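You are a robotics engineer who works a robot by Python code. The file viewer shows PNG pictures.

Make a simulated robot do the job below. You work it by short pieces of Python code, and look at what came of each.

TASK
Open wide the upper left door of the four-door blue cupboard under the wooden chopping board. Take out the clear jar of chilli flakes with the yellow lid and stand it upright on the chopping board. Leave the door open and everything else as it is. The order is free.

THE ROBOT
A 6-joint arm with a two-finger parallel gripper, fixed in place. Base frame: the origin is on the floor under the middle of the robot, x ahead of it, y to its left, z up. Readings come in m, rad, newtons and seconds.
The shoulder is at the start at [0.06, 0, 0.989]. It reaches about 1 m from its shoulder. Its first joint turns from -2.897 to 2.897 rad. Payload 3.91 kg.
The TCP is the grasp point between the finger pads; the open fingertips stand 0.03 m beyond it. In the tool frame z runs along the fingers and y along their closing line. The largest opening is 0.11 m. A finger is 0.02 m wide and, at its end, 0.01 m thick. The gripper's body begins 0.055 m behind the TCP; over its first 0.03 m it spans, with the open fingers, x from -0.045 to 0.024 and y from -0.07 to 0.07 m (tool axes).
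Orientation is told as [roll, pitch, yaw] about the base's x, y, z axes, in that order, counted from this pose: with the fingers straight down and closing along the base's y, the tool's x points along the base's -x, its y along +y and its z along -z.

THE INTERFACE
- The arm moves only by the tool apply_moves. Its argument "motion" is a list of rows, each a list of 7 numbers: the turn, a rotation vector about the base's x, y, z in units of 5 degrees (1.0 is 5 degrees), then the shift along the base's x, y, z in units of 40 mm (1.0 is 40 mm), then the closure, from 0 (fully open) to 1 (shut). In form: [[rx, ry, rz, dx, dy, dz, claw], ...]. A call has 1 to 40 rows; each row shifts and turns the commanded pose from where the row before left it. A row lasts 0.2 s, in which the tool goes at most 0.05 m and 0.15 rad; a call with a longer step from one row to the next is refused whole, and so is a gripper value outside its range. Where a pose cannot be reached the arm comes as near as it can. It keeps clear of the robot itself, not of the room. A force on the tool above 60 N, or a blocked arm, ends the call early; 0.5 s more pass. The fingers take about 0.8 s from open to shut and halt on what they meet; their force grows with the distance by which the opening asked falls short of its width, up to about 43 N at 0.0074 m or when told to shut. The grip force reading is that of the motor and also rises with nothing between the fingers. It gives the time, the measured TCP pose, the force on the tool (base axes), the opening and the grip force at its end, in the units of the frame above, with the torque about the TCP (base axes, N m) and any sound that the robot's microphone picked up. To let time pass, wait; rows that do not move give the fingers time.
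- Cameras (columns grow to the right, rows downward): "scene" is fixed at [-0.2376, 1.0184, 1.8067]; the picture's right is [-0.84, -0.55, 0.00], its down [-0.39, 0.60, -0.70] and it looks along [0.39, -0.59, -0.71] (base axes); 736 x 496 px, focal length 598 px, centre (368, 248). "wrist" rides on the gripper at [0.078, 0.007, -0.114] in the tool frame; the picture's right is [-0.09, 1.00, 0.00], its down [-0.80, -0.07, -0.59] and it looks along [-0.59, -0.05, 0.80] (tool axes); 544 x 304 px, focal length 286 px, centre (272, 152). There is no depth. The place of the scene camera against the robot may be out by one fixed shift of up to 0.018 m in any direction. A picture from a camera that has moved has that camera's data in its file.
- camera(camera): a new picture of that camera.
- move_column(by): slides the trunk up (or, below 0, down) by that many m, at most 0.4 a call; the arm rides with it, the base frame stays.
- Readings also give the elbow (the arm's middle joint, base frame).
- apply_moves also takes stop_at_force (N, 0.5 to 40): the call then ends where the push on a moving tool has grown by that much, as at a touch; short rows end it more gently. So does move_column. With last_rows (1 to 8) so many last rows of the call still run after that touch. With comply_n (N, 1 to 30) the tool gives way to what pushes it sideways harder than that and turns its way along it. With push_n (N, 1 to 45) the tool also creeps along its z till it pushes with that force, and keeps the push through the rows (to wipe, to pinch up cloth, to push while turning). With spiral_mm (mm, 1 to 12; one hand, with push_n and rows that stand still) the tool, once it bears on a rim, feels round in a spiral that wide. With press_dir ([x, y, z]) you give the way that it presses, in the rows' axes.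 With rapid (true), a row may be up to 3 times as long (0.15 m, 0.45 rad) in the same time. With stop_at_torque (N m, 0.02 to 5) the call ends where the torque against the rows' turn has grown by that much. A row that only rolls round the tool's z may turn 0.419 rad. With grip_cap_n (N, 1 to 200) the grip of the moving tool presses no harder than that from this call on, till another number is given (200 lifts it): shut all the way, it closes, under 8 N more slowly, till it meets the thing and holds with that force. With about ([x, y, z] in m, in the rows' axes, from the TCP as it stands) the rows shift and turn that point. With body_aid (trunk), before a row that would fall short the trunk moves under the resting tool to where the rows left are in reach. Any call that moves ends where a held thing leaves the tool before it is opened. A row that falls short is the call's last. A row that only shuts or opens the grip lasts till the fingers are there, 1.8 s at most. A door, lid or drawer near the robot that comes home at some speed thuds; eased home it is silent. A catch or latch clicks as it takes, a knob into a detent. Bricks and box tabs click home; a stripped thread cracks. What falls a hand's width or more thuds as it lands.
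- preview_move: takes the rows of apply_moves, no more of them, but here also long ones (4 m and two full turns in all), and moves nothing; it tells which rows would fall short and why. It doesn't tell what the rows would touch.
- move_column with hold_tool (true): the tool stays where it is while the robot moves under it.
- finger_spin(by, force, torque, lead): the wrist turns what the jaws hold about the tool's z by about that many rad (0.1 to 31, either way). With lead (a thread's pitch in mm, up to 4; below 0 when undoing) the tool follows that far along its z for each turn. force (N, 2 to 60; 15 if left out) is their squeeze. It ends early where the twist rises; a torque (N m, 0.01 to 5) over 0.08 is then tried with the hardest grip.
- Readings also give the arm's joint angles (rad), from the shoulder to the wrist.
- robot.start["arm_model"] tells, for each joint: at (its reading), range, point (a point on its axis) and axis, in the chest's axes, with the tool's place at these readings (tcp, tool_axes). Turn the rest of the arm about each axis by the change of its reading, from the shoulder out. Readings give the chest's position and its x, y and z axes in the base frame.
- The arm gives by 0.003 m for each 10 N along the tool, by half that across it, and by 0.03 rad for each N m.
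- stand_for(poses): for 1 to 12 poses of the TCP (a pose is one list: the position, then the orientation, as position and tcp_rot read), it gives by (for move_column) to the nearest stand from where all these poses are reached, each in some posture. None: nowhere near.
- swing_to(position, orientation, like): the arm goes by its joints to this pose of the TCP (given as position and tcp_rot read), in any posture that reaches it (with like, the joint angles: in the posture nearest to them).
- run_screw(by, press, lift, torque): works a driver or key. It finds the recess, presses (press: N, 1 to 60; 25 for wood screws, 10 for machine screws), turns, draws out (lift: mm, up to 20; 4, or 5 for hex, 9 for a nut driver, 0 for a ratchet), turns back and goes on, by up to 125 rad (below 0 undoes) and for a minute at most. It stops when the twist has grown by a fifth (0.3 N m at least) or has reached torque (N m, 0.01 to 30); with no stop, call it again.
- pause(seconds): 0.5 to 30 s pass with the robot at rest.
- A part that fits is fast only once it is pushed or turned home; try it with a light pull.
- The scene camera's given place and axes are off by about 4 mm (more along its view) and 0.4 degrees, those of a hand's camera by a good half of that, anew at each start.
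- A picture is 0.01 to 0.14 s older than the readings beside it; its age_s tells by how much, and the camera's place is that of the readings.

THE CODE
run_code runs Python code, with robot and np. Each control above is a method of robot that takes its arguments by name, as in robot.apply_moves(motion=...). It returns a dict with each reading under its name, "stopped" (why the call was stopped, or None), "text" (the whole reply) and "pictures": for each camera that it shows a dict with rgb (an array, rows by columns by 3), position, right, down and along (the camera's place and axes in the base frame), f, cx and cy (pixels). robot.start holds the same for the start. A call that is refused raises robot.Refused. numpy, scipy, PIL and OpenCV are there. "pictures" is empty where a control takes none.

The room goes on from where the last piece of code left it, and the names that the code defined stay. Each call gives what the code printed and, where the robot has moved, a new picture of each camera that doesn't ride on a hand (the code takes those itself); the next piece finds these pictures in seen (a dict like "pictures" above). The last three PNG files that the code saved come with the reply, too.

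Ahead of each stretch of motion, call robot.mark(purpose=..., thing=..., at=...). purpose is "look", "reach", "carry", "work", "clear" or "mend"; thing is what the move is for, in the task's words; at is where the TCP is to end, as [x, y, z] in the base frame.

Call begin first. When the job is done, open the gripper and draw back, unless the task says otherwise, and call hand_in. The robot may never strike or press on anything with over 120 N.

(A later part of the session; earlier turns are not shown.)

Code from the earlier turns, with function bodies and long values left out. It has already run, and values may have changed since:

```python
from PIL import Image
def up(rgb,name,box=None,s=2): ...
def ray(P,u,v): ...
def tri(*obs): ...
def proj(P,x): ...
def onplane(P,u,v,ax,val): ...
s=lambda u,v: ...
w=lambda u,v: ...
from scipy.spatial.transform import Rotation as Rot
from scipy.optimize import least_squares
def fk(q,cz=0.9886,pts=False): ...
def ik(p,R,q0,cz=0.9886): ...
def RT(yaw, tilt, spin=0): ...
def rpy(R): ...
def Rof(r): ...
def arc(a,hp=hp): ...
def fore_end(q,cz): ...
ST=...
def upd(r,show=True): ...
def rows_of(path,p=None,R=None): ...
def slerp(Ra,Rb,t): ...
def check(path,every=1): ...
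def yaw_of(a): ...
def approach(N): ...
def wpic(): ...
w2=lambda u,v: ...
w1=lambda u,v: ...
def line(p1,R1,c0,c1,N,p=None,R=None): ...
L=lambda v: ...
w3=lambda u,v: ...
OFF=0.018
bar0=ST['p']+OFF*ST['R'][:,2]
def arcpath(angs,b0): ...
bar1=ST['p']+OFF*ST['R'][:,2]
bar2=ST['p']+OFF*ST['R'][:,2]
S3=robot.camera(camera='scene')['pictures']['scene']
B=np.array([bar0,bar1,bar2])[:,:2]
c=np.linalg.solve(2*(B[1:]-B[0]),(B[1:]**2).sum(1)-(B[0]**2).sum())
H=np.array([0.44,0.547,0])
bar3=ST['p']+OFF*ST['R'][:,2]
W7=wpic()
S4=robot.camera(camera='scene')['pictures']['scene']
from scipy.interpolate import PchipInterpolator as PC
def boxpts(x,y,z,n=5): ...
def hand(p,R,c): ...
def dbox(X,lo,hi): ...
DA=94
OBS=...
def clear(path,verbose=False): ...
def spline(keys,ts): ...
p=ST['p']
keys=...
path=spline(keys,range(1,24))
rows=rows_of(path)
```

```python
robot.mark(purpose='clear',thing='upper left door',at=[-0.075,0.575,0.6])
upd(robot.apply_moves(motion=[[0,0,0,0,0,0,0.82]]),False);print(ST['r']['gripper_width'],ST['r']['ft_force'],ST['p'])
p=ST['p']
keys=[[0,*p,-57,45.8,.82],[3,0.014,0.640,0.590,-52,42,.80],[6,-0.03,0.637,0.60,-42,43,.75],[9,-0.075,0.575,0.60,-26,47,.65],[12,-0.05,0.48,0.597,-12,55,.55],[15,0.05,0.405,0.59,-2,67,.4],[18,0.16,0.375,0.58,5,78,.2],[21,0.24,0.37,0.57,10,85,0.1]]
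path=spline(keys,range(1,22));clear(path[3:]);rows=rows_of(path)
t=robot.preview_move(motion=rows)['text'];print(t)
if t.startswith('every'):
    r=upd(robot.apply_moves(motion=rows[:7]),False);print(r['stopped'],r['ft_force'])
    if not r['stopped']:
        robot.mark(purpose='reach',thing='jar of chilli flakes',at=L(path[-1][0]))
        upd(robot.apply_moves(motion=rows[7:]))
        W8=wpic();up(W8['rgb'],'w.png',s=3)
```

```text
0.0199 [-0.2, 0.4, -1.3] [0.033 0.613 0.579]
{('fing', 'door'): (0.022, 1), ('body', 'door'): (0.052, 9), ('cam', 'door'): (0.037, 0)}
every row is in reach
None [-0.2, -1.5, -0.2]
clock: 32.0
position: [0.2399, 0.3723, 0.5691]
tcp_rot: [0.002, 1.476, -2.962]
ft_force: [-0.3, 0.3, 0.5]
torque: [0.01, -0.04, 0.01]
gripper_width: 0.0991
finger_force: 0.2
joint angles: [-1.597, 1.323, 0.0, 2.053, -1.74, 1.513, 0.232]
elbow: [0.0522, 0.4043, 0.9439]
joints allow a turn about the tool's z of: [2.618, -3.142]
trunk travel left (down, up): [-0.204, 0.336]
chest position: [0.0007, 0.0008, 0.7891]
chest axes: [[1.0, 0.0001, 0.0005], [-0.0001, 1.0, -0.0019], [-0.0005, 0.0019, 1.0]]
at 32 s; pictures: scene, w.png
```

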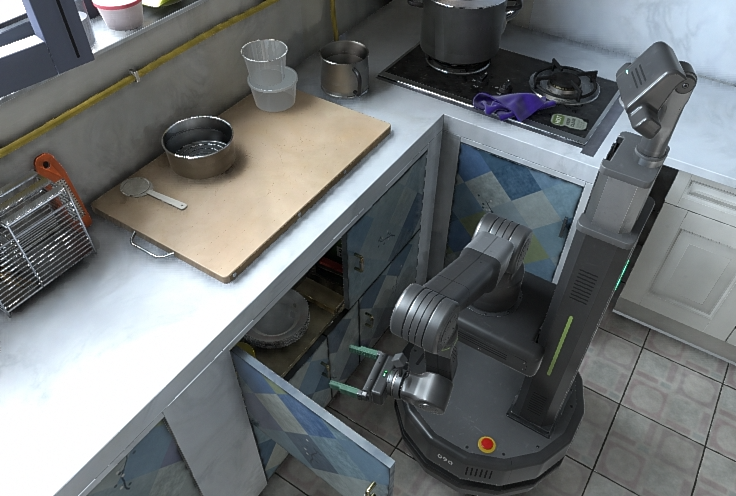

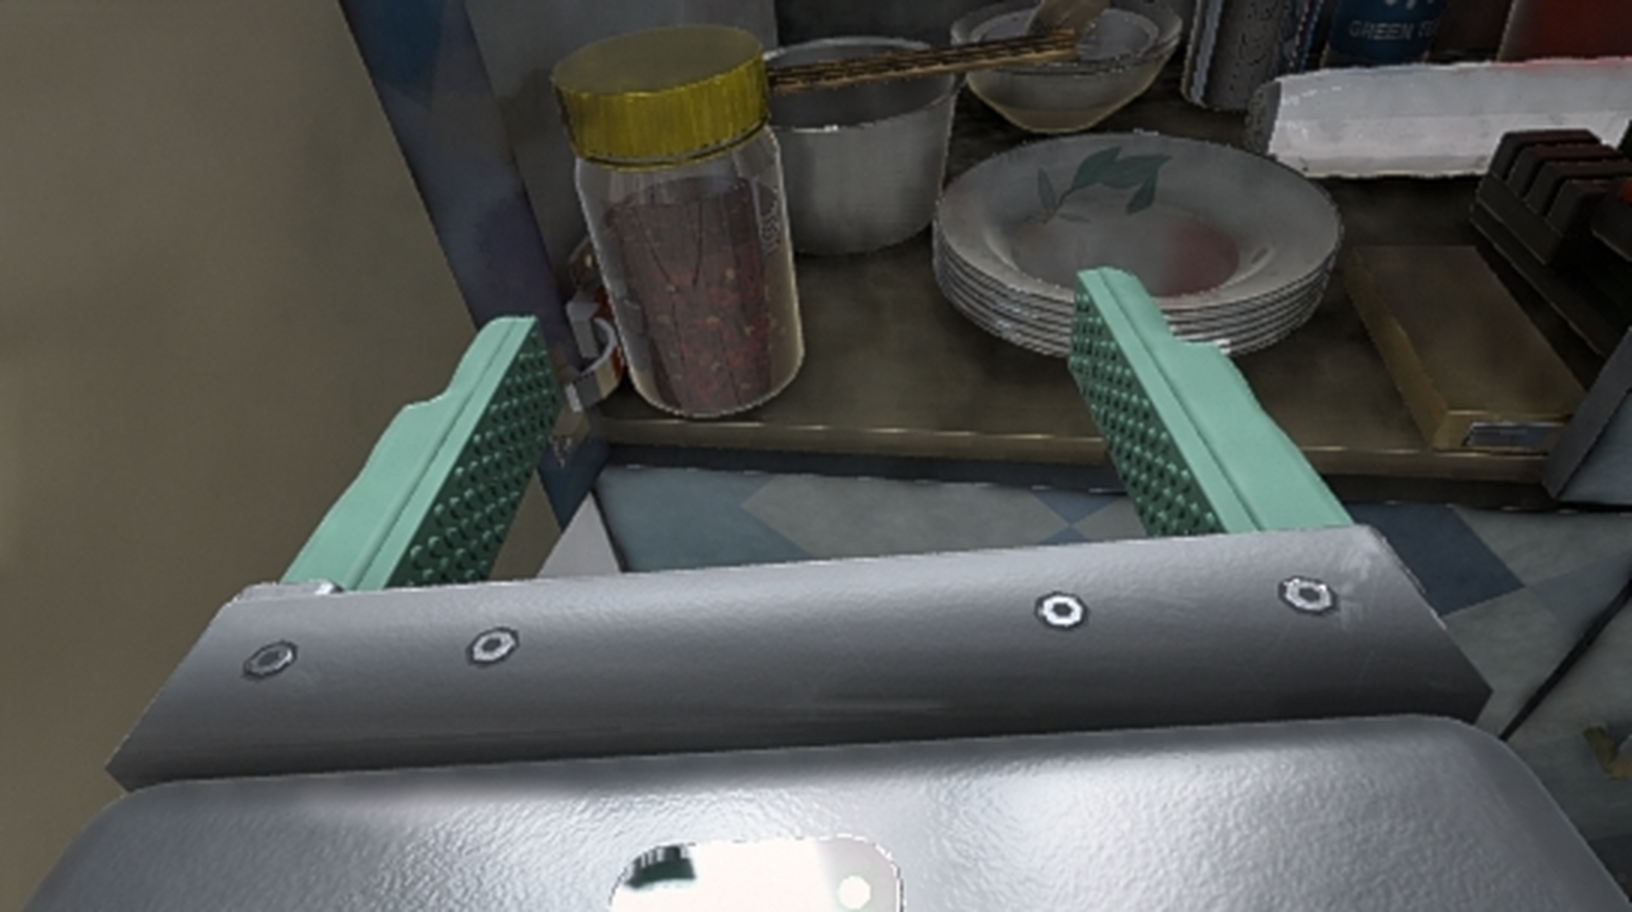

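```python
S5=seen['scene']
w8=lambda u,v:(W8,u/3,v/3); s4=lambda u,v:(S4,220+u/8,270+v/8)
lid=[w8(*a) for a in [(552,78),(590,45),(650,30),(720,26),(762,48),(730,68),(660,88),(590,94)]]+[s4(*a) for a in [(150,577),(200,582),(250,612),(275,655)]]
def fitc(obs,x0,z=None):
    def f(x):
        zz=x[2] if z is None else z
        out=[]
        for P,u,v in obs:
            o,d=ray(P,u,v);X=o+d*(zz-o[2])/d[2];out.append(np.linalg.norm(X[:2]-x[:2])-x[3])
        return out
    r=least_squares(f,x0);return r.x.round(4),np.abs(r.fun).max().round(4)
print('lid',fitc(lid,[.51,.46,.55,.04]))
bot=[w8(*a) for a in [(637,385),(665,409),(705,416),(750,408),(785,388),(802,362)]]
for z in (.38,.39,.40,.41): print(z,fitc(bot,[.51,.46,.55,.04],z),'shelf edge',onplane(*w8(800,432),2,z),onplane(*s4(745,555),2,z),'thing',onplane(*w8(612,390),2,z),'pot',onplane(*w8(840,254),2,z))
print('lower door top',tri(w8(1548,487),(S3,210+541/4,210+395/4)))
print('jamb',[onplane(*w8(*a),0,.44) for a in[(340,0),(560,530),(462,0),(590,490)]])
print('door corner',onplane(S5,394,462,2,.707),onplane(S4,394,462,2,.707),onplane(S5,231,351,2,.707))
up(np.clip((W8['rgb']/255.)**0.7*255,0,255),'w.png',(100,0,340,200),5)
```

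```text
lid (array([0.503, 0.484, 0.548, 0.044]), np.float64(0.0052))
0.38 (array([0.513, 0.49 , 0.577, 0.047]), np.float64(0.0004)) shelf edge [0.457 0.433 0.38 ] [0.463 0.243 0.38 ] thing [0.485 0.545 0.38 ] pot [0.637 0.44  0.38 ]
0.39 (array([0.5  , 0.485, 0.523, 0.046]), np.float64(0.0004)) shelf edge [0.445 0.43  0.39 ] [0.458 0.248 0.39 ] thing [0.472 0.538 0.39 ] pot [0.619 0.436 0.39 ]
0.4 (array([0.486, 0.48 , 0.55 , 0.044]), np.float64(0.0004)) shelf edge [0.433 0.427 0.4  ] [0.453 0.254 0.4  ] thing [0.46 0.53 0.4 ] pot [0.601 0.433 0.4  ]
0.41 (array([0.472, 0.475, 0.55 , 0.042]), np.float64(0.0004)) shelf edge [0.422 0.424 0.41 ] [0.448 0.259 0.41 ] thing [0.447 0.523 0.41 ] pot [0.583 0.43  0.41 ]
lower door top (array([0.455, 0.095, 0.369]), [0.0026, 0.0026])
jamb [array([0.44 , 0.578, 0.59 ]), array([0.44 , 0.578, 0.312]), array([0.44 , 0.53 , 0.588]), array([0.44 , 0.55 , 0.346])]
door corner [0.001 0.565 0.707] [0.001 0.565 0.707] [0.435 0.545 0.707]
at 32 s; pictures: w.png
```

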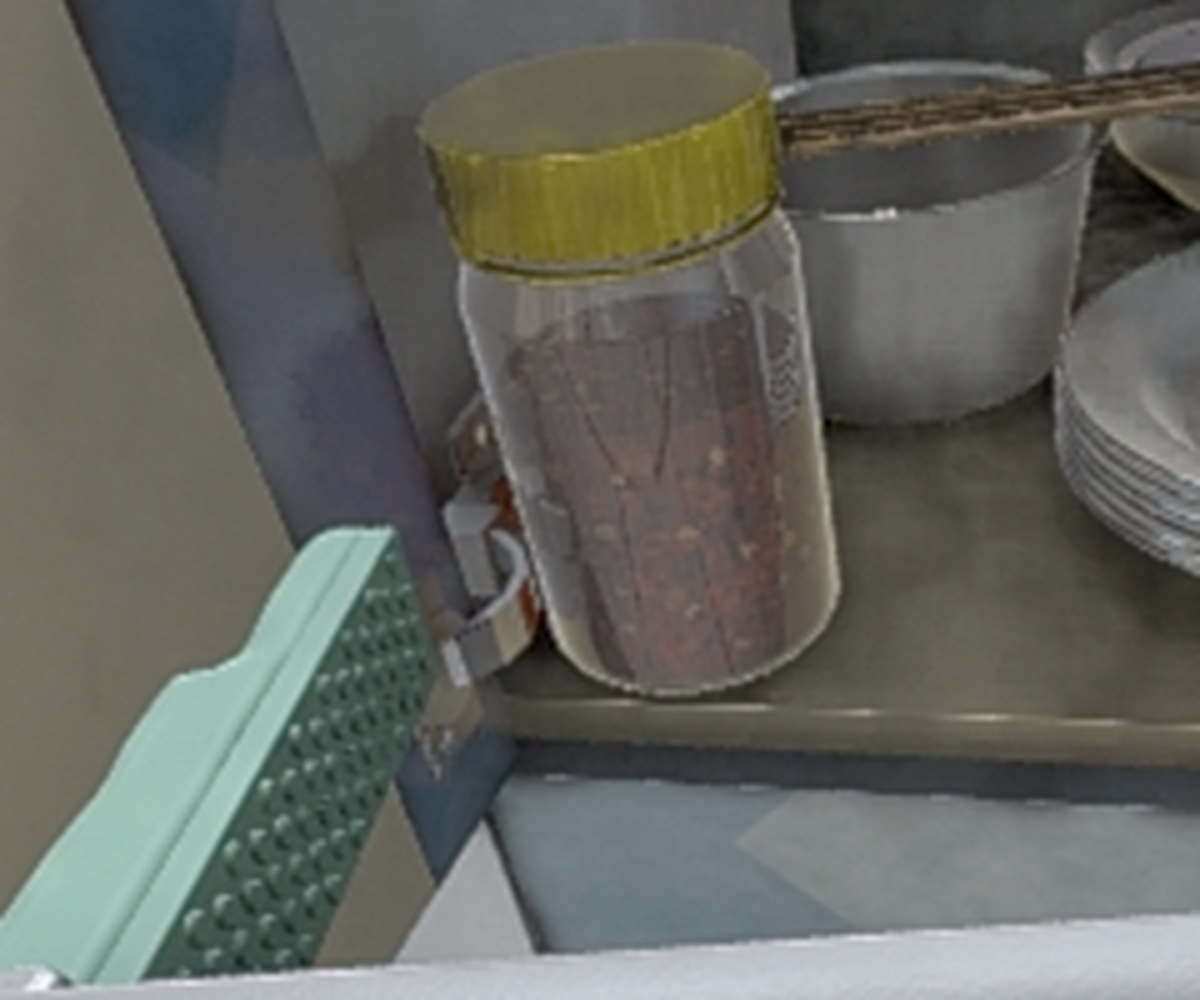

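```python
def ontool(P,u,v,xv,p=None,R=None):
    p=ST['p'] if p is None else p;R=ST['R'] if R is None else R
    o,d=ray(P,u,v);o=R.T@(o-p);d=R.T@d;return (o+d*(xv-o[0])/d[0]).round(4)
for a in [(535,318),(487,322),(445,397),(403,408),(362,470),(280,580),(385,588),(1078,272),(1128,272),(1175,340),(1218,347),(1262,410),(1350,523)]: print(a,ontool(*w8(*a),0.01)*1000)
print('door bottom corner',onplane(W8,100+517/5,745/5,2,.377),onplane(W8,100+440/5,878/5,2,.377))
for x in (.43,.44,.45): print([onplane(W8,100+u/5,v/5,0,x) for u,v in[(272,0),(372,310),(430,480),(517,745)]])
J=np.array([0.507,0.486,0.48])
for cz in (0.789,0.69,0.6):
  for yaw in (35,45,55):
    for tilt in (70,85):
      R=RT(yaw,tilt,180);p=J-0.012*R[:,2];q,e=ik(p,R,ST['q'],cz);P=fk(q,cz,True)[2];fe=fore_end(q,cz)
      print(cz,yaw,tilt,q,round(e,3),'elb',P[3],'j5',P[4],'fe',fe,'clr',round(OBS['counter'](np.linspace(P[4],fe,30)).min()-.04,3),round(OBS['counter'](np.linspace(P[3],P[4],30)).min()-.055,3))
up(S5['rgb'],'s.png',(310,200,560,440),4)
```

```text
(535, 318) [ 10.  -50.3  28. ]
(487, 322) [ 10.  -59.4  28. ]
(445, 397) [ 10.  -58.1   1.9]
(403, 408) [ 10.  -64.2  -0.5]
(362, 470) [ 10.  -63.7 -16.8]
(280, 580) [ 10.  -64.4 -39.1]
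(385, 588) [ 10.  -49.9 -41.7]
(1078, 272) [10.  49.3 29. ]
(1128, 272) [10.  57.7 27.4]
(1175, 340) [10.  57.7  2.4]
(1218, 347) [10.  63.1 -0.6]
(1262, 410) [ 10.   62.6 -17.9]
(1350, 523) [ 10.   62.8 -41.2]
door bottom corner [0.442 0.531 0.377] [0.385 0.533 0.377]
[array([0.43 , 0.524, 0.59 ]), array([0.43 , 0.524, 0.524]), array([0.43 , 0.524, 0.478]), array([0.43 , 0.524, 0.388])]
[array([0.44 , 0.53 , 0.588]), array([0.44 , 0.53 , 0.519]), array([0.44 , 0.53 , 0.472]), array([0.44 , 0.53 , 0.378])]
[array([0.45 , 0.536, 0.586]), array([0.45 , 0.536, 0.515]), array([0.45 , 0.536, 0.466]), array([0.45 , 0.536, 0.369])]
0.789 35 70 [-0.816  1.397  0.     1.52  -2.862  1.001 -0.082] 0.014 elb [0.344 0.302 0.913] j5 [0.328 0.285 0.79 ] fe [0.366 0.325 0.551] clr 0.042 0.039
0.789 35 85 [-0.83   1.523  0.     1.459 -2.862  1.328 -0.05 ] 0.017 elb [0.348 0.315 0.86 ] j5 [0.327 0.292 0.738] fe [0.353 0.321 0.496] clr 0.054 0.03
0.789 45 70 [-0.839  1.389  0.     1.512 -2.862  0.972 -0.139] 0.059 elb [0.336 0.307 0.916] j5 [0.322 0.292 0.792] fe [0.361 0.335 0.555] clr 0.047 0.046
0.789 45 85 [-0.858  1.52   0.     1.458 -2.862  1.317 -0.065] 0.066 elb [0.339 0.322 0.861] j5 [0.319 0.299 0.739] fe [0.345 0.33  0.498] clr 0.062 0.039
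0.789 55 70 [-0.86   1.377  0.     1.505 -2.862  0.927 -0.202] 0.105 elb [0.329 0.312 0.921] j5 [0.317 0.298 0.797] fe [0.358 0.346 0.561] clr 0.051 0.052
0.789 55 85 [-0.885  1.515  0.     1.458 -2.862  1.304 -0.081] 0.114 elb [0.33  0.33  0.863] j5 [0.311 0.307 0.741] fe [0.337 0.339 0.5  ] clr 0.07 0.048
0.69 35 70 [-0.808  1.165  0.     1.643 -2.862  0.895 -0.109] 0.01 elb [0.319 0.271 0.906] j5 [0.313 0.264 0.781] fe [0.368 0.322 0.549] clr 0.052 0.056
0.69 35 85 [-0.828  1.291  0.     1.614 -2.862  1.253 -0.07 ] 0.016 elb [0.33  0.294 0.857] j5 [0.315 0.278 0.733] fe [0.354 0.32  0.495] clr 0.064 0.045
0.69 45 70 [-0.83   1.154  0.     1.633 -2.862  0.854 -0.168] 0.056 elb [0.311 0.275 0.91 ] j5 [0.307 0.27  0.785] fe [0.364 0.333 0.555] clr 0.055 0.062
0.69 45 85 [-0.855  1.284  0.     1.613 -2.862  1.235 -0.087] 0.064 elb [0.321 0.3   0.86 ] j5 [0.308 0.285 0.736] fe [0.347 0.33  0.498] clr 0.071 0.054
0.69 55 70 [-0.85   1.137  0.     1.62  -2.862  0.793 -0.234] 0.1 elb [0.304 0.277 0.916] j5 [0.301 0.275 0.791] fe [0.362 0.344 0.564] clr 0.057 0.068
0.69 55 85 [-0.881  1.276  0.     1.612 -2.862  1.212 -0.105] 0.112 elb [0.312 0.306 0.863] j5 [0.3   0.291 0.739] fe [0.339 0.339 0.502] clr 0.078 0.063
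0.6 35 70 [-0.797  0.957  0.     1.703 -2.862  0.751 -0.143] 0.005 elb [0.286 0.23  0.889] j5 [0.292 0.237 0.764] fe [0.371 0.318 0.547] clr 0.065 0.078
0.6 35 85 [-0.822  1.077  0.     1.704 -2.862  1.131 -0.103] 0.014 elb [0.301 0.259 0.848] j5 [0.297 0.255 0.723] fe [0.356 0.319 0.494] clr 0.079 0.07
0.6 45 70 [-0.817  0.943  0.     1.688 -2.862  0.695 -0.203] 0.05 elb [0.278 0.232 0.893] j5 [0.287 0.241 0.768] fe [0.368 0.328 0.555] clr 0.067 0.083
0.6 45 85 [-0.848  1.066  0.     1.7   -2.862  1.1   -0.121] 0.062 elb [0.293 0.264 0.852] j5 [0.29  0.261 0.726] fe [0.349 0.328 0.499] clr 0.085 0.078
0.6 55 70 [-0.834  0.925  0.     1.669 -2.862  0.619 -0.272] 0.094 elb [0.27  0.231 0.899] j5 [0.282 0.244 0.775] fe [0.368 0.339 0.566] clr 0.066 0.088
0.6 55 85 [-0.874  1.053  0.     1.695 -2.862  1.062 -0.144] 0.11 elb [0.284 0.267 0.857] j5 [0.282 0.265 0.731] fe [0.343 0.338 0.505] clr 0.091 0.087
at 32 s; pictures: s.png
```

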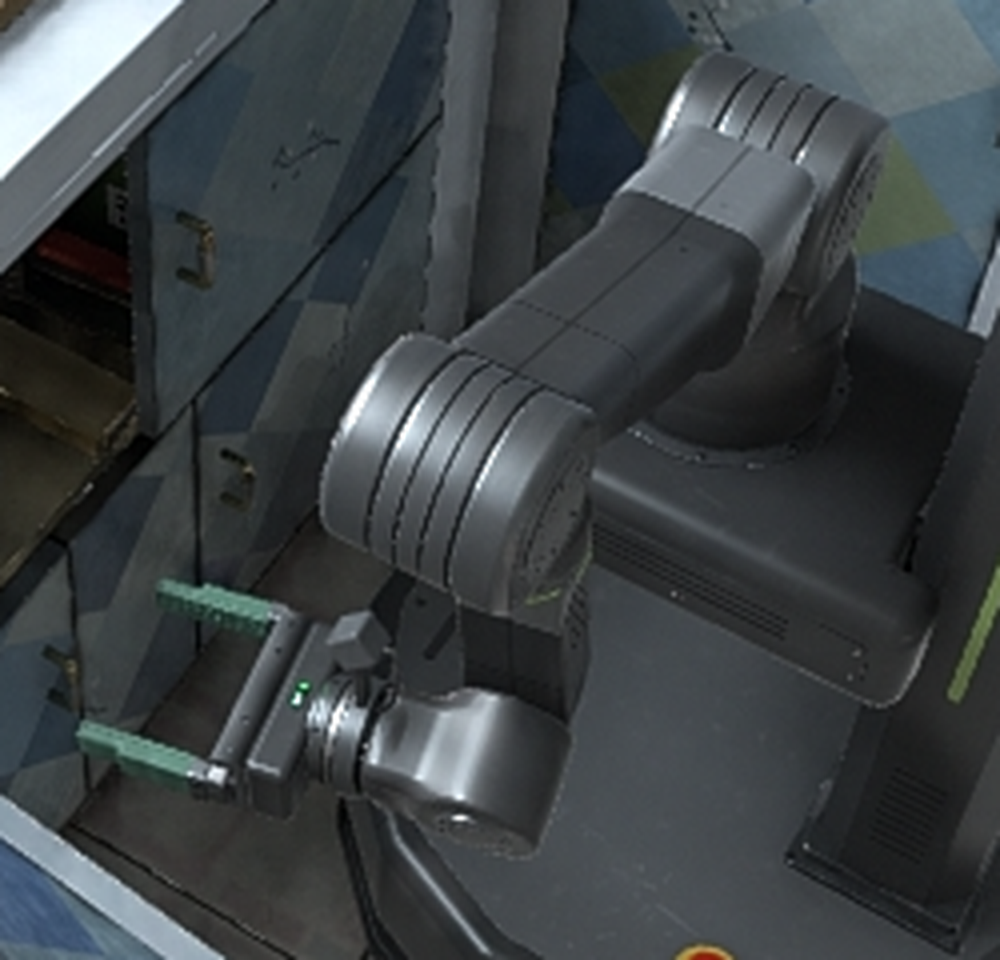

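```python
J=np.array([0.507,0.486,0.47]);Rj=RT(29.5,75,180)
OBS['door']=lambda X:dbox(Rot.from_euler('z',92.7,degrees=True).apply(X-np.array([.441,.531,0])),(-.02,-.447,.375),(0,0,.71))
OBS['left']=lambda X:dbox(X,(.433,.548,0),(.46,2,.8))
prej=J-0.13*Rj[:,2];print(prej)
p0=ST['p'];c=prej-0.07*Rj[:,2];path=[]
for i in range(1,9):
    t=np.sin(i/8*np.pi/2)*0.5+0.5*i/8;path.append(((1-t)**2*p0+2*t*(1-t)*c+t*t*prej,slerp(ST['R'],Rj,t),0.1*(1-t)+0.02*t))
full=path+line(J-0.014*Rj[:,2],Rj,.02,.02,4,prej,Rj);clear(full);check(full,4)
t=robot.preview_move(motion=rows_of(full))['text'];print(t)
if t.startswith('every'):
    robot.mark(purpose='reach',thing='jar of chilli flakes',at=L(prej))
    upd(robot.apply_moves(motion=rows_of(path)))
    W9=wpic();up(np.clip((W9['rgb']/255.)**0.8*255,0,255),'w.png',s=3)
```

```text
[0.398 0.424 0.504]
{('fing', 'door'): (0.0, 10), ('fing', 'left'): (0.006, 11), ('body', 'door'): (0.013, 11), ('body', 'left'): (0.032, 11), ('elb', 'counter'): (0.035, 11), ('body', 'shelf'): (0.059, 11), ('fore', 'counter'): (0.048, 11)}
0 [0.271 0.379 0.555] [-1.464  1.353  0.     2.036 -1.927  1.534  0.228] 0.0 elb [0.104 0.406 0.931] fe [0.089 0.271 0.594]
4 [0.363 0.407 0.516] [-1.064  1.398  0.     1.912 -2.515  1.49   0.094] 0.0 elb [0.262 0.362 0.913] fe [0.208 0.267 0.566]
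8 [0.422 0.438 0.496] [-0.907  1.407  0.     1.75  -2.751  1.323  0.005] 0.0 elb [0.316 0.327 0.909] fe [0.282 0.284 0.549]
11 [0.495 0.479 0.474] [-0.835  1.462  0.     1.497 -2.8    1.136 -0.064] 0.0 elb [0.343 0.312 0.886] fe [0.354 0.325 0.523]
every row is in reach
clock: 34.6
position: [0.402, 0.423, 0.5042]
tcp_rot: [0.0, 1.309, -2.623]
ft_force: [-0.5, -0.1, 0.6]
torque: [-0.03, 0.02, -0.01]
gripper_width: 0.107
finger_force: 0.1
joint angles: [-0.923, 1.393, 0.0, 1.833, -2.742, 1.388, 0.035]
elbow: [0.3098, 0.3316, 0.9128]
joints allow a turn about the tool's z of: [2.967, -2.967]
trunk travel left (down, up): [-0.204, 0.336]
chest position: [0.0012, 0.0018, 0.7884]
chest axes: [[1.0, 0.0, -0.0007], [0.0, 1.0, -0.0017], [0.0007, 0.0017, 1.0]]
at 35 s; pictures: scene, w.png
```

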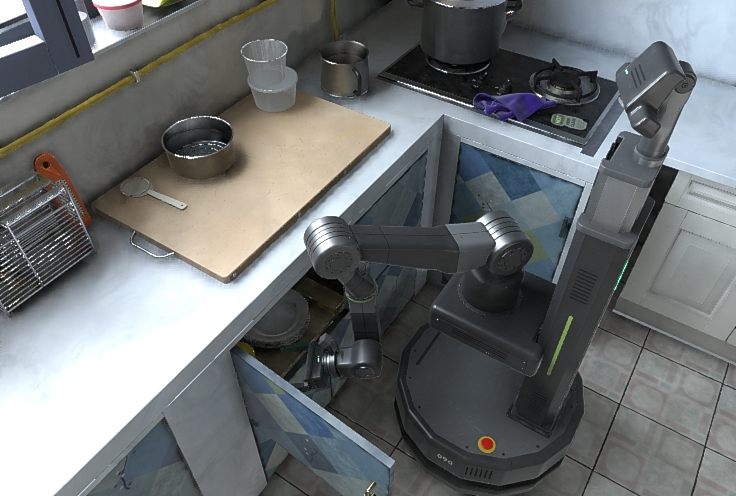

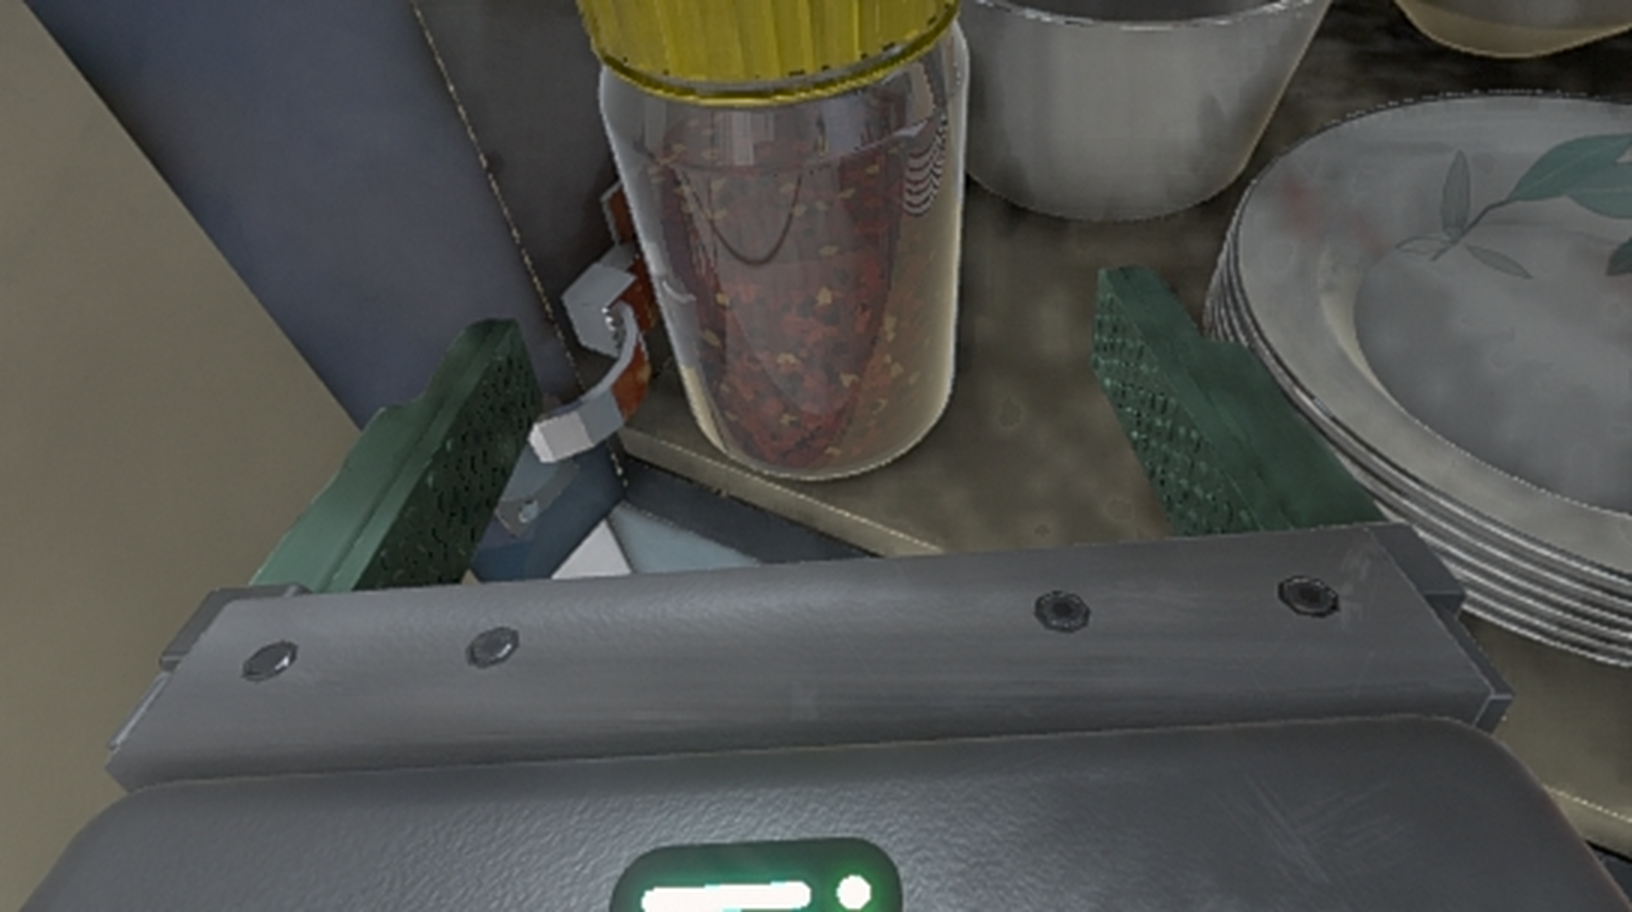

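```python
w9=lambda u,v:(W9,u/3,v/3); w8z=lambda u,v:(W8,100+u/5,v/5)
sil=[w9(*a) for a in [(607,130),(645,255),(683,375),(966,120),(961,250),(954,360)]]+[w8z(*a) for a in [(466,335),(507,485),(545,612),(806,300),(823,440),(838,565)]]
def hd(o_,c):
    o,d=ray(*o_);d=d[:2]/np.linalg.norm(d[:2]);v=c-o[:2];return d[0]*v[1]-d[1]*v[0]
r=least_squares(lambda x:[abs(hd(o,x[:2]))-x[2] for o in sil],[.507,.486,.046]);print('cyl',r.x*1000,r.fun*1000);JC=r.x
print('bottom',fitc(bot+[w9(*a) for a in [(705,435),(750,470),(815,481),(880,467),(925,435),(948,402)]],[.507,.486,.385,.046]))
print('lid low',fitc([w9(*a) for a in [(610,66),(660,93),(750,108),(850,90),(920,53)]]+[w8z(*a) for a in[(480,270),(570,286),(680,266),(760,222)]],[.507,.486,.51,.046]))
ed=[w9(412,0),w9(520,250),w9(625,485)]+[w8z(*a) for a in [(272,0),(372,310),(430,480),(517,745)]]
r=least_squares(lambda x:[hd(o,x) for o in ed],[.44,.53]);print('door edge',r.x*1000,r.fun*1000);DE=r.x
print('hinge',tri(w9(563,298),w8z(447,510)),tri(w9(533,432),w8z(445,645)),tri(w9(603,200),w8z(447,440)))
lat=np.array([-np.sin(np.radians(30)),np.cos(np.radians(30))])
print('door lateral',(DE-JC[:2])@lat,'tcp lateral',(ST['p'][:2]-JC[:2])@lat)
```

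```text
cyl [511.819 491.034  48.682] [ 0.121 -0.02  -0.695 -0.905 -0.237 -0.452 -0.087  0.529  0.121  0.38   0.56   0.685]
bottom (array([0.508, 0.489, 0.384, 0.047]), np.float64(0.0007))
lid low (array([0.503, 0.488, 0.515, 0.041]), np.float64(0.0015))
door edge [441.431 530.817] [-0.009 -0.296  0.309  0.123 -0.332  0.132  0.074]
hinge (array([0.448, 0.532, 0.457]), [0.0011, 0.0011]) (array([0.418, 0.527, 0.434]), [0.0008, 0.0008]) (array([0.492, 0.551, 0.454]), [0.0002, 0.0002])
door lateral 0.06964648534164787 tcp lateral -0.004010297402600712
at 35 s; pictures: none, as the robot has not moved
```

```python
for o in (w9(603,90),w9(967,60)):
    oo,d=ray(*o);k=((JC[:2]-oo[:2])@d[:2])/(d[:2]@d[:2]);print('shoulder',oo+k*d)
Rj=RT(30.5,75,180);J=np.array([0.511,0.4905,0.482])
gj=J-0.015*Rj[:,2]-0.003*np.r_[lat,0];print(gj)
path=line(gj,Rj,0,0,10)
t=robot.preview_move(motion=rows_of(path))['text'];print(t)
if t.startswith('every'):
    robot.mark(purpose='reach',thing='jar of chilli flakes',at=L(gj))
    upd(robot.apply_moves(motion=rows_of(path),stop_at_force=4))
    W10=wpic();up(np.clip((W10['rgb']/255.)**0.8*255,0,255),'w.png',s=3)
```

```text
shoulder [0.479 0.524 0.502]
shoulder [0.528 0.447 0.498]
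[0.5   0.481 0.486]
every row is in reach
clock: 38.9
position: [0.4723, 0.4664, 0.4898]
tcp_rot: [0.003, 1.306, -2.612]
ft_force: [0.5, -0.5, 0.2]
torque: [0.01, -0.01, 0.01]
gripper_width: 0.1099
finger_force: 0.0
joint angles: [-0.846, 1.415, 0.0, 1.599, -2.806, 1.189, -0.044]
elbow: [0.3359, 0.3096, 0.9067]
joints allow a turn about the tool's z of: [2.967, -2.967]
trunk travel left (down, up): [-0.204, 0.336]
chest position: [0.0014, 0.0018, 0.7884]
chest axes: [[1.0, 0.0, -0.0009], [0.0, 1.0, -0.0017], [0.0009, 0.0017, 1.0]]
stopped in row 9: the force on the tool changed by as much as was asked; the commanded pose now lies on the row's line, as far along as the tool got
at 39 s; pictures: scene, w.png
```

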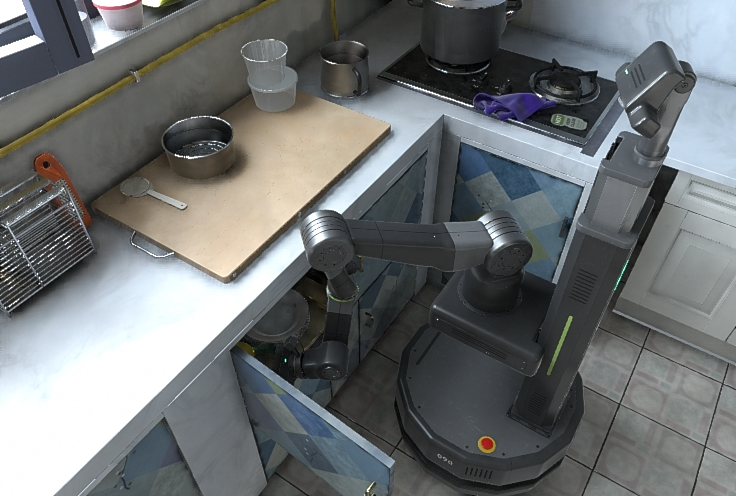

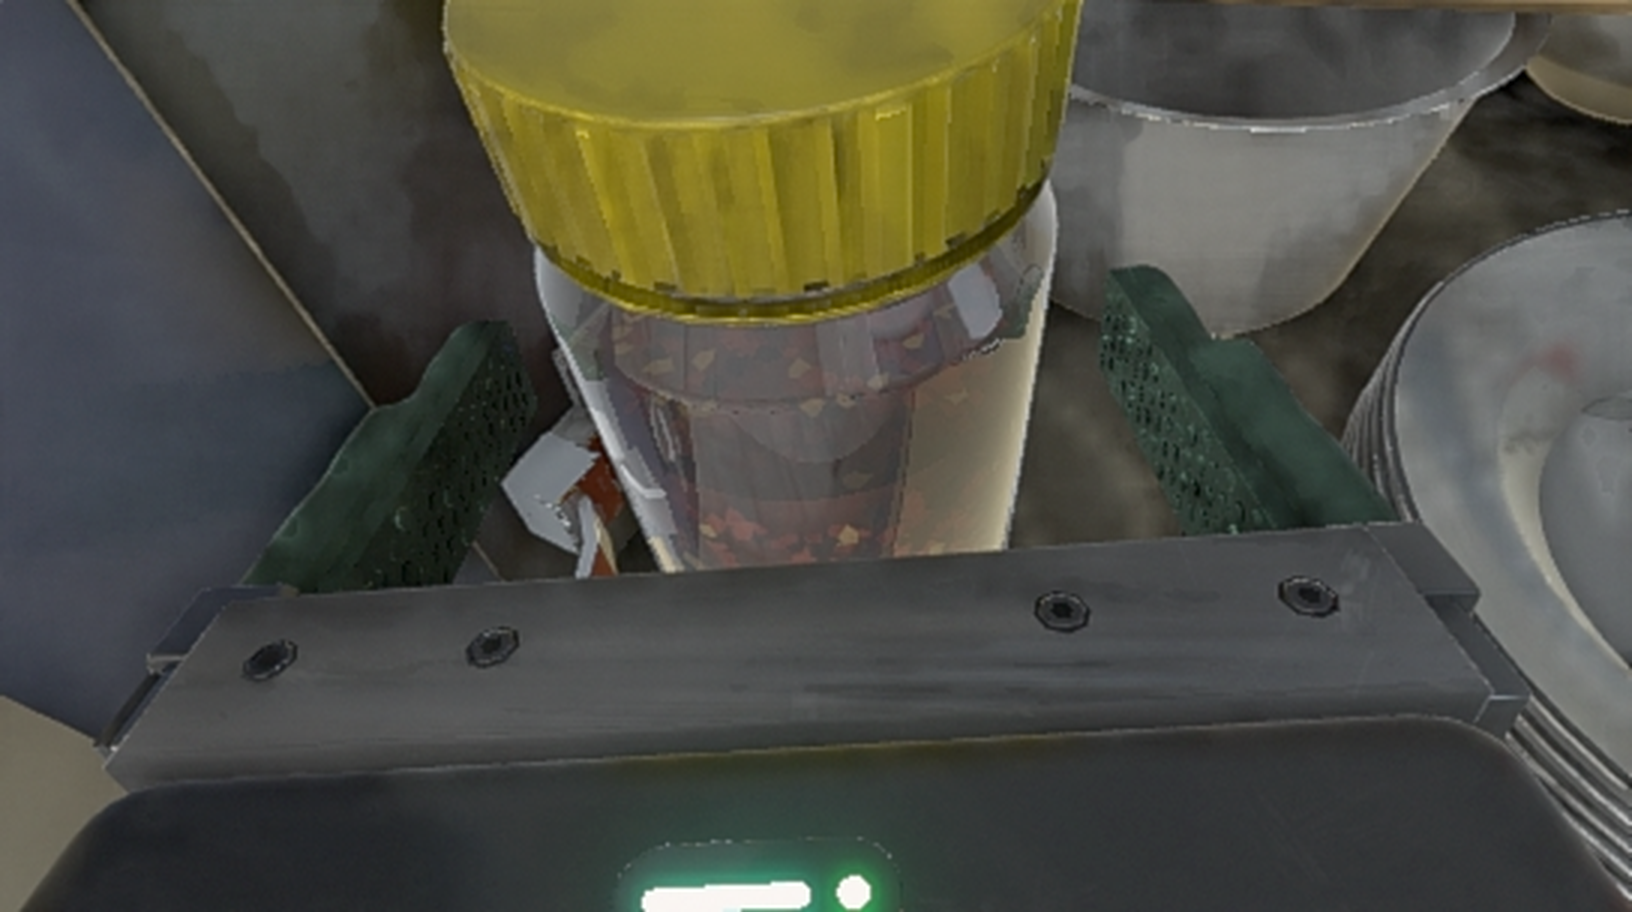

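```python
w10=lambda u,v:(W10,u/3,v/3)
sil2=sil+[w10(*a) for a in [(552,325),(605,445),(662,568),(1050,280),(1030,410),(1008,545)]]
for ss in (sil2,sil2[:6]+sil2[12:]):
    r=least_squares(lambda x:[abs(hd(o,x[:2]))-x[2] for o in ss],[.507,.486,.046]);print('cyl',r.x*1000,np.abs(r.fun).max()*1000,'tool',ST['R'].T@(np.r_[r.x[:2],.48]-ST['p'])*1000)
JC=r.x
ed2=ed+[w10(72,0),w10(220,205),w10(372,408)]
for ee in (ed2,ed2[:3]+ed2[7:]):
    r=least_squares(lambda x:[hd(o,x) for o in ee],[.44,.53]);print('door edge',r.x*1000,np.abs(r.fun).max()*1000,'tool',ST['R'].T@(np.r_[r.x[:2],.49]-ST['p'])*1000)
print([ontool(*w10(*a),.01)*1000 for a in[(506,322),(462,326),(372,408),(245,580)]])
print('lid low',fitc([w9(*a) for a in [(610,66),(660,93),(750,108),(850,90),(920,53)]]+[w10(*a) for a in[(570,278),(650,315),(780,325),(900,302),(1000,238)]],[.507,.486,.51,.046]))
up(np.clip((W10['rgb']/255.)**0.6*255,0,255),'w.png',(20,80,240,270),5)
up(np.clip((seen['scene']['rgb']/255.)**0.7*255,0,255),'s.png',(210,190,410,400),5)
```

```text
cyl [511.367 491.16   48.444] 1.3104274111886485 tool [ 2.639 -1.774 47.172]
cyl [511.462 491.504  48.243] 0.8384572121716699 tool [ 2.706 -2.023 47.418]
door edge [441.067 530.545] 0.4442378840286004 tool [  1.62  -71.151   4.995]
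door edge [440.703 529.8  ] 0.30408704014874 tool [  1.439 -70.69    4.33 ]
[array([ 10. , -57.5,  30.7]), array([ 10. , -65.9,  30.4]), array([ 10. , -71.6,   3.2]), array([ 10. , -71.1, -36.1])]
lid low (array([0.513, 0.493, 0.51 , 0.044]), np.float64(0.0012))
at 39 s; pictures: w.png, s.png
```

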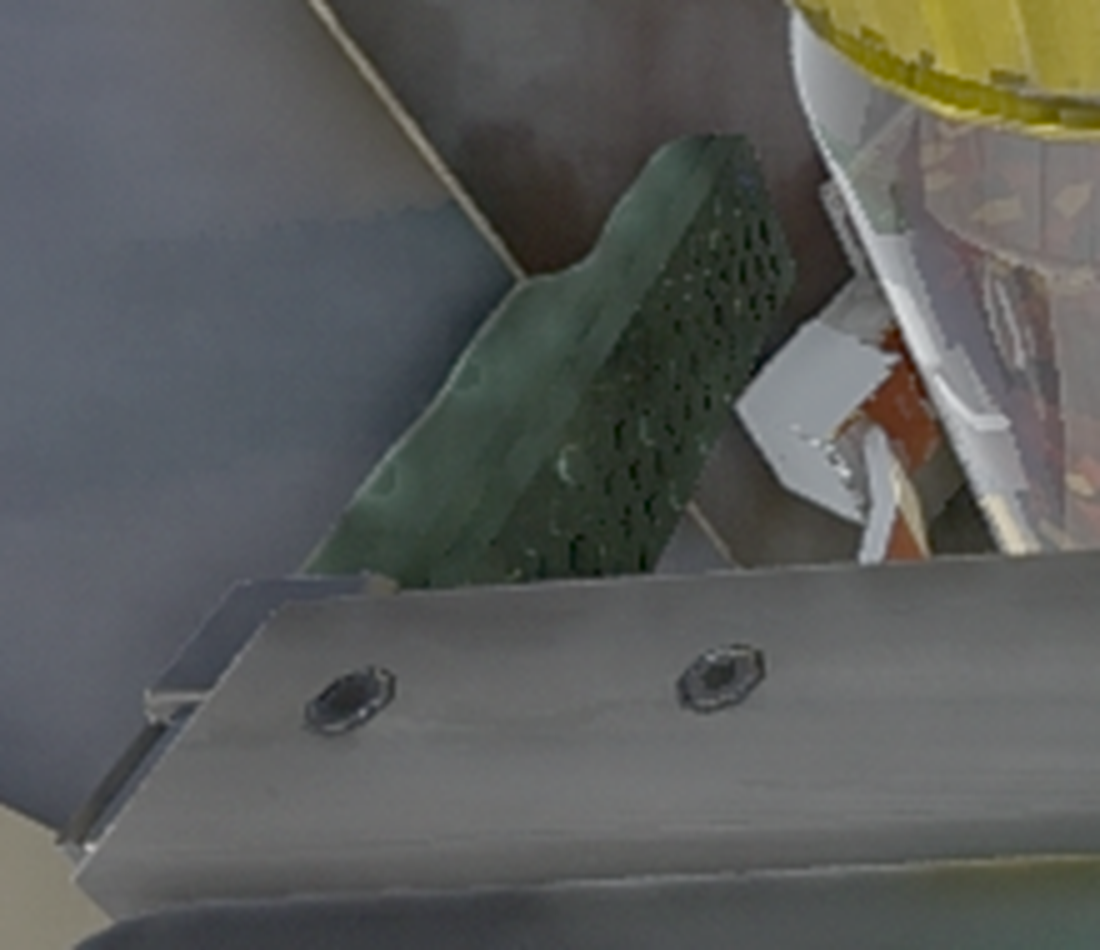

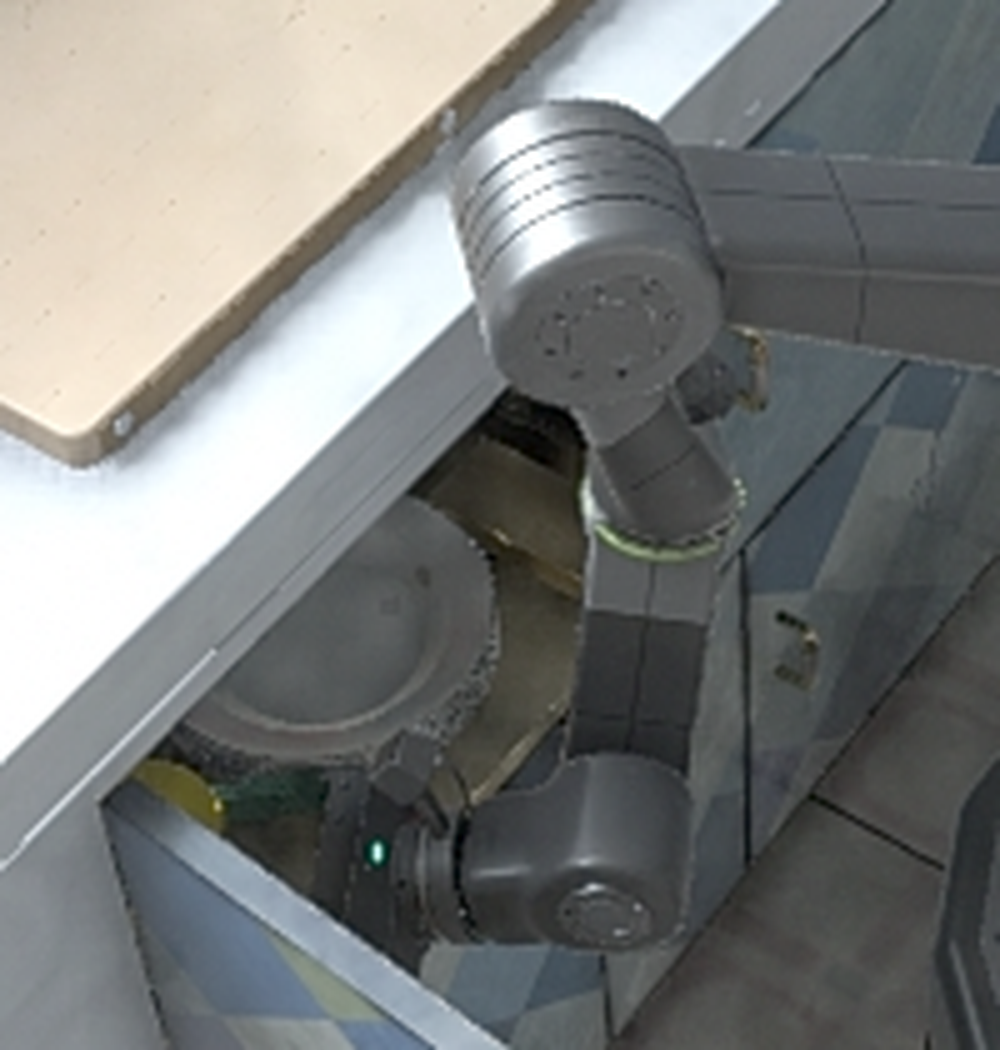

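```python
R=ST['R'];p=ST['p'];fw=R[:,2].copy();fw[2]=-0.1;fw/=np.linalg.norm(fw)
path=[(p+0.004*R[:,1],R,0),(p+0.004*R[:,1]+0.002*fw,R,0)]+[(p+0.004*R[:,1]+d*fw,R,0) for d in(.008,.016,.024,.031)]
robot.mark(purpose='reach',thing='jar of chilli flakes',at=L(path[-1][0]))
upd(robot.apply_moves(motion=rows_of(path),stop_at_force=4))
print('jar in tool',ST['R'].T@(np.r_[JC[:2],.48]-ST['p'])*1000)
W11=wpic();up(np.clip((W11['rgb']/255.)**0.8*255,0,255),'w.png',s=3)
```

```text
clock: 40.9
position: [0.503, 0.4775, 0.4873]
tcp_rot: [0.005, 1.306, -2.612]
ft_force: [1.1, -0.8, -0.1]
torque: [-0.01, -0.02, 0.0]
gripper_width: 0.11
finger_force: 0.0
joint angles: [-0.813, 1.426, 0.0, 1.515, -2.831, 1.117, -0.063]
elbow: [0.3471, 0.3052, 0.897]
joints allow a turn about the tool's z of: [2.967, -2.793]
trunk travel left (down, up): [-0.204, 0.336]
chest position: [0.0015, 0.0018, 0.7884]
chest axes: [[1.0, 0.0, -0.001], [0.0, 1.0, -0.0017], [0.001, 0.0017, 1.0]]
jar in tool [-3.283 -7.889 15.748]
at 41 s; pictures: scene, w.png
```

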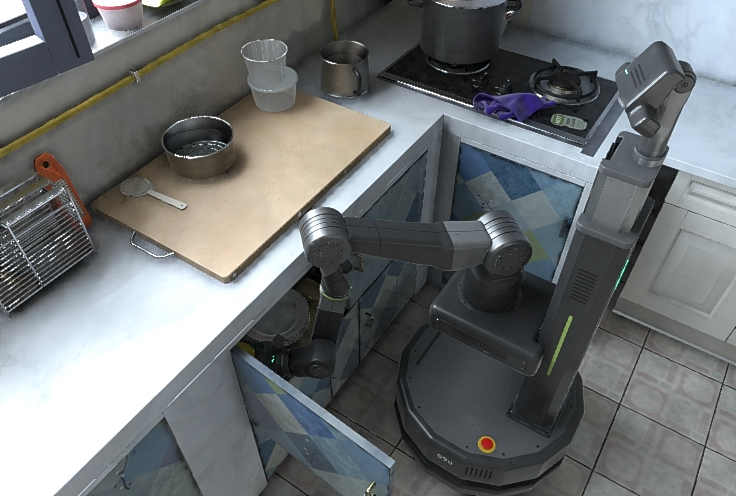

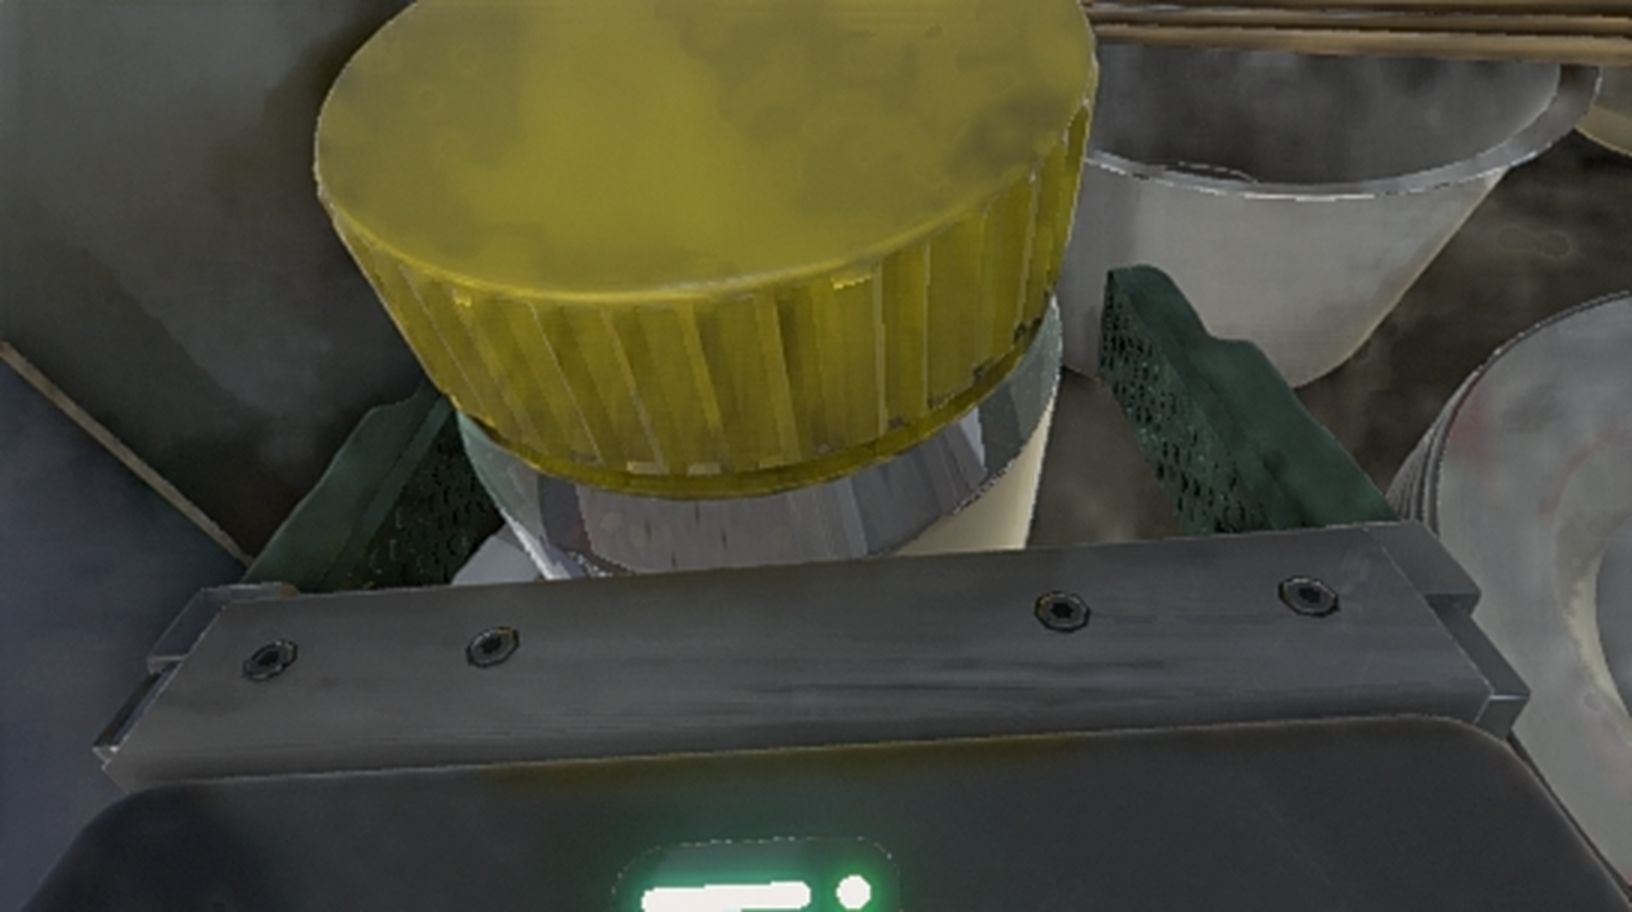

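```python
R=ST['R'];p=ST['p']
path=[(p-0.003*R[:,1],R,1.0)]+[(p-0.003*R[:,1],R,1.0)]*3
robot.mark(purpose='reach',thing='jar of chilli flakes',at=L(path[-1][0]))
upd(robot.apply_moves(motion=rows_of(path),grip_cap_n=30))
GP=ST['p'].copy();GR=ST['R'].copy()
W12=wpic();up(np.clip((W12['rgb']/255.)**0.8*255,0,255),'w.png',s=2)
from PIL import ImageDraw
im=Image.fromarray(S5['rgb']).resize((1472,992),Image.LANCZOS);d=ImageDraw.Draw(im)
print([onplane(S5,u,v,2,.82) for u,v in[(226,278),(91,205),(295,88),(392,124),(203,165),(186,207)]])
for a in np.linspace(0,6.28,40):
    u,v=proj(S5,[.62+.048*np.cos(a),.25+.048*np.sin(a),.82])*2;d.ellipse([u-2,v-2,u+2,v+2],fill='red')
im.crop((100,100,900,700)).save('s.png')
```

```text
clock: 42.0
position: [0.5006, 0.481, 0.4867]
tcp_rot: [0.012, 1.306, -2.605]
ft_force: [0.1, -1.0, 0.0]
mean force: [0.13, -2.22, 0.7]
torque: [-0.02, -0.03, -0.06]
gripper_width: 0.093
finger_force: 30.3
joint angles: [-0.824, 1.428, 0.0, 1.51, -2.817, 1.114, -0.068]
elbow: [0.3438, 0.3088, 0.8996]
joints allow a turn about the tool's z of: [2.967, -2.793]
trunk travel left (down, up): [-0.204, 0.336]
chest position: [0.0014, 0.0019, 0.7885]
chest axes: [[1.0, 0.0003, -0.0009], [-0.0003, 1.0, -0.0017], [0.0009, 0.0017, 1.0]]
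[array([0.507, 0.455, 0.82 ]), array([0.955, 0.459, 0.82 ]), array([ 0.875, -0.258,  0.82 ]), array([ 0.515, -0.256,  0.82 ]), array([0.837, 0.188, 0.82 ]), array([0.752, 0.334, 0.82 ])]
at 42 s; pictures: scene, w.png, s.png
```

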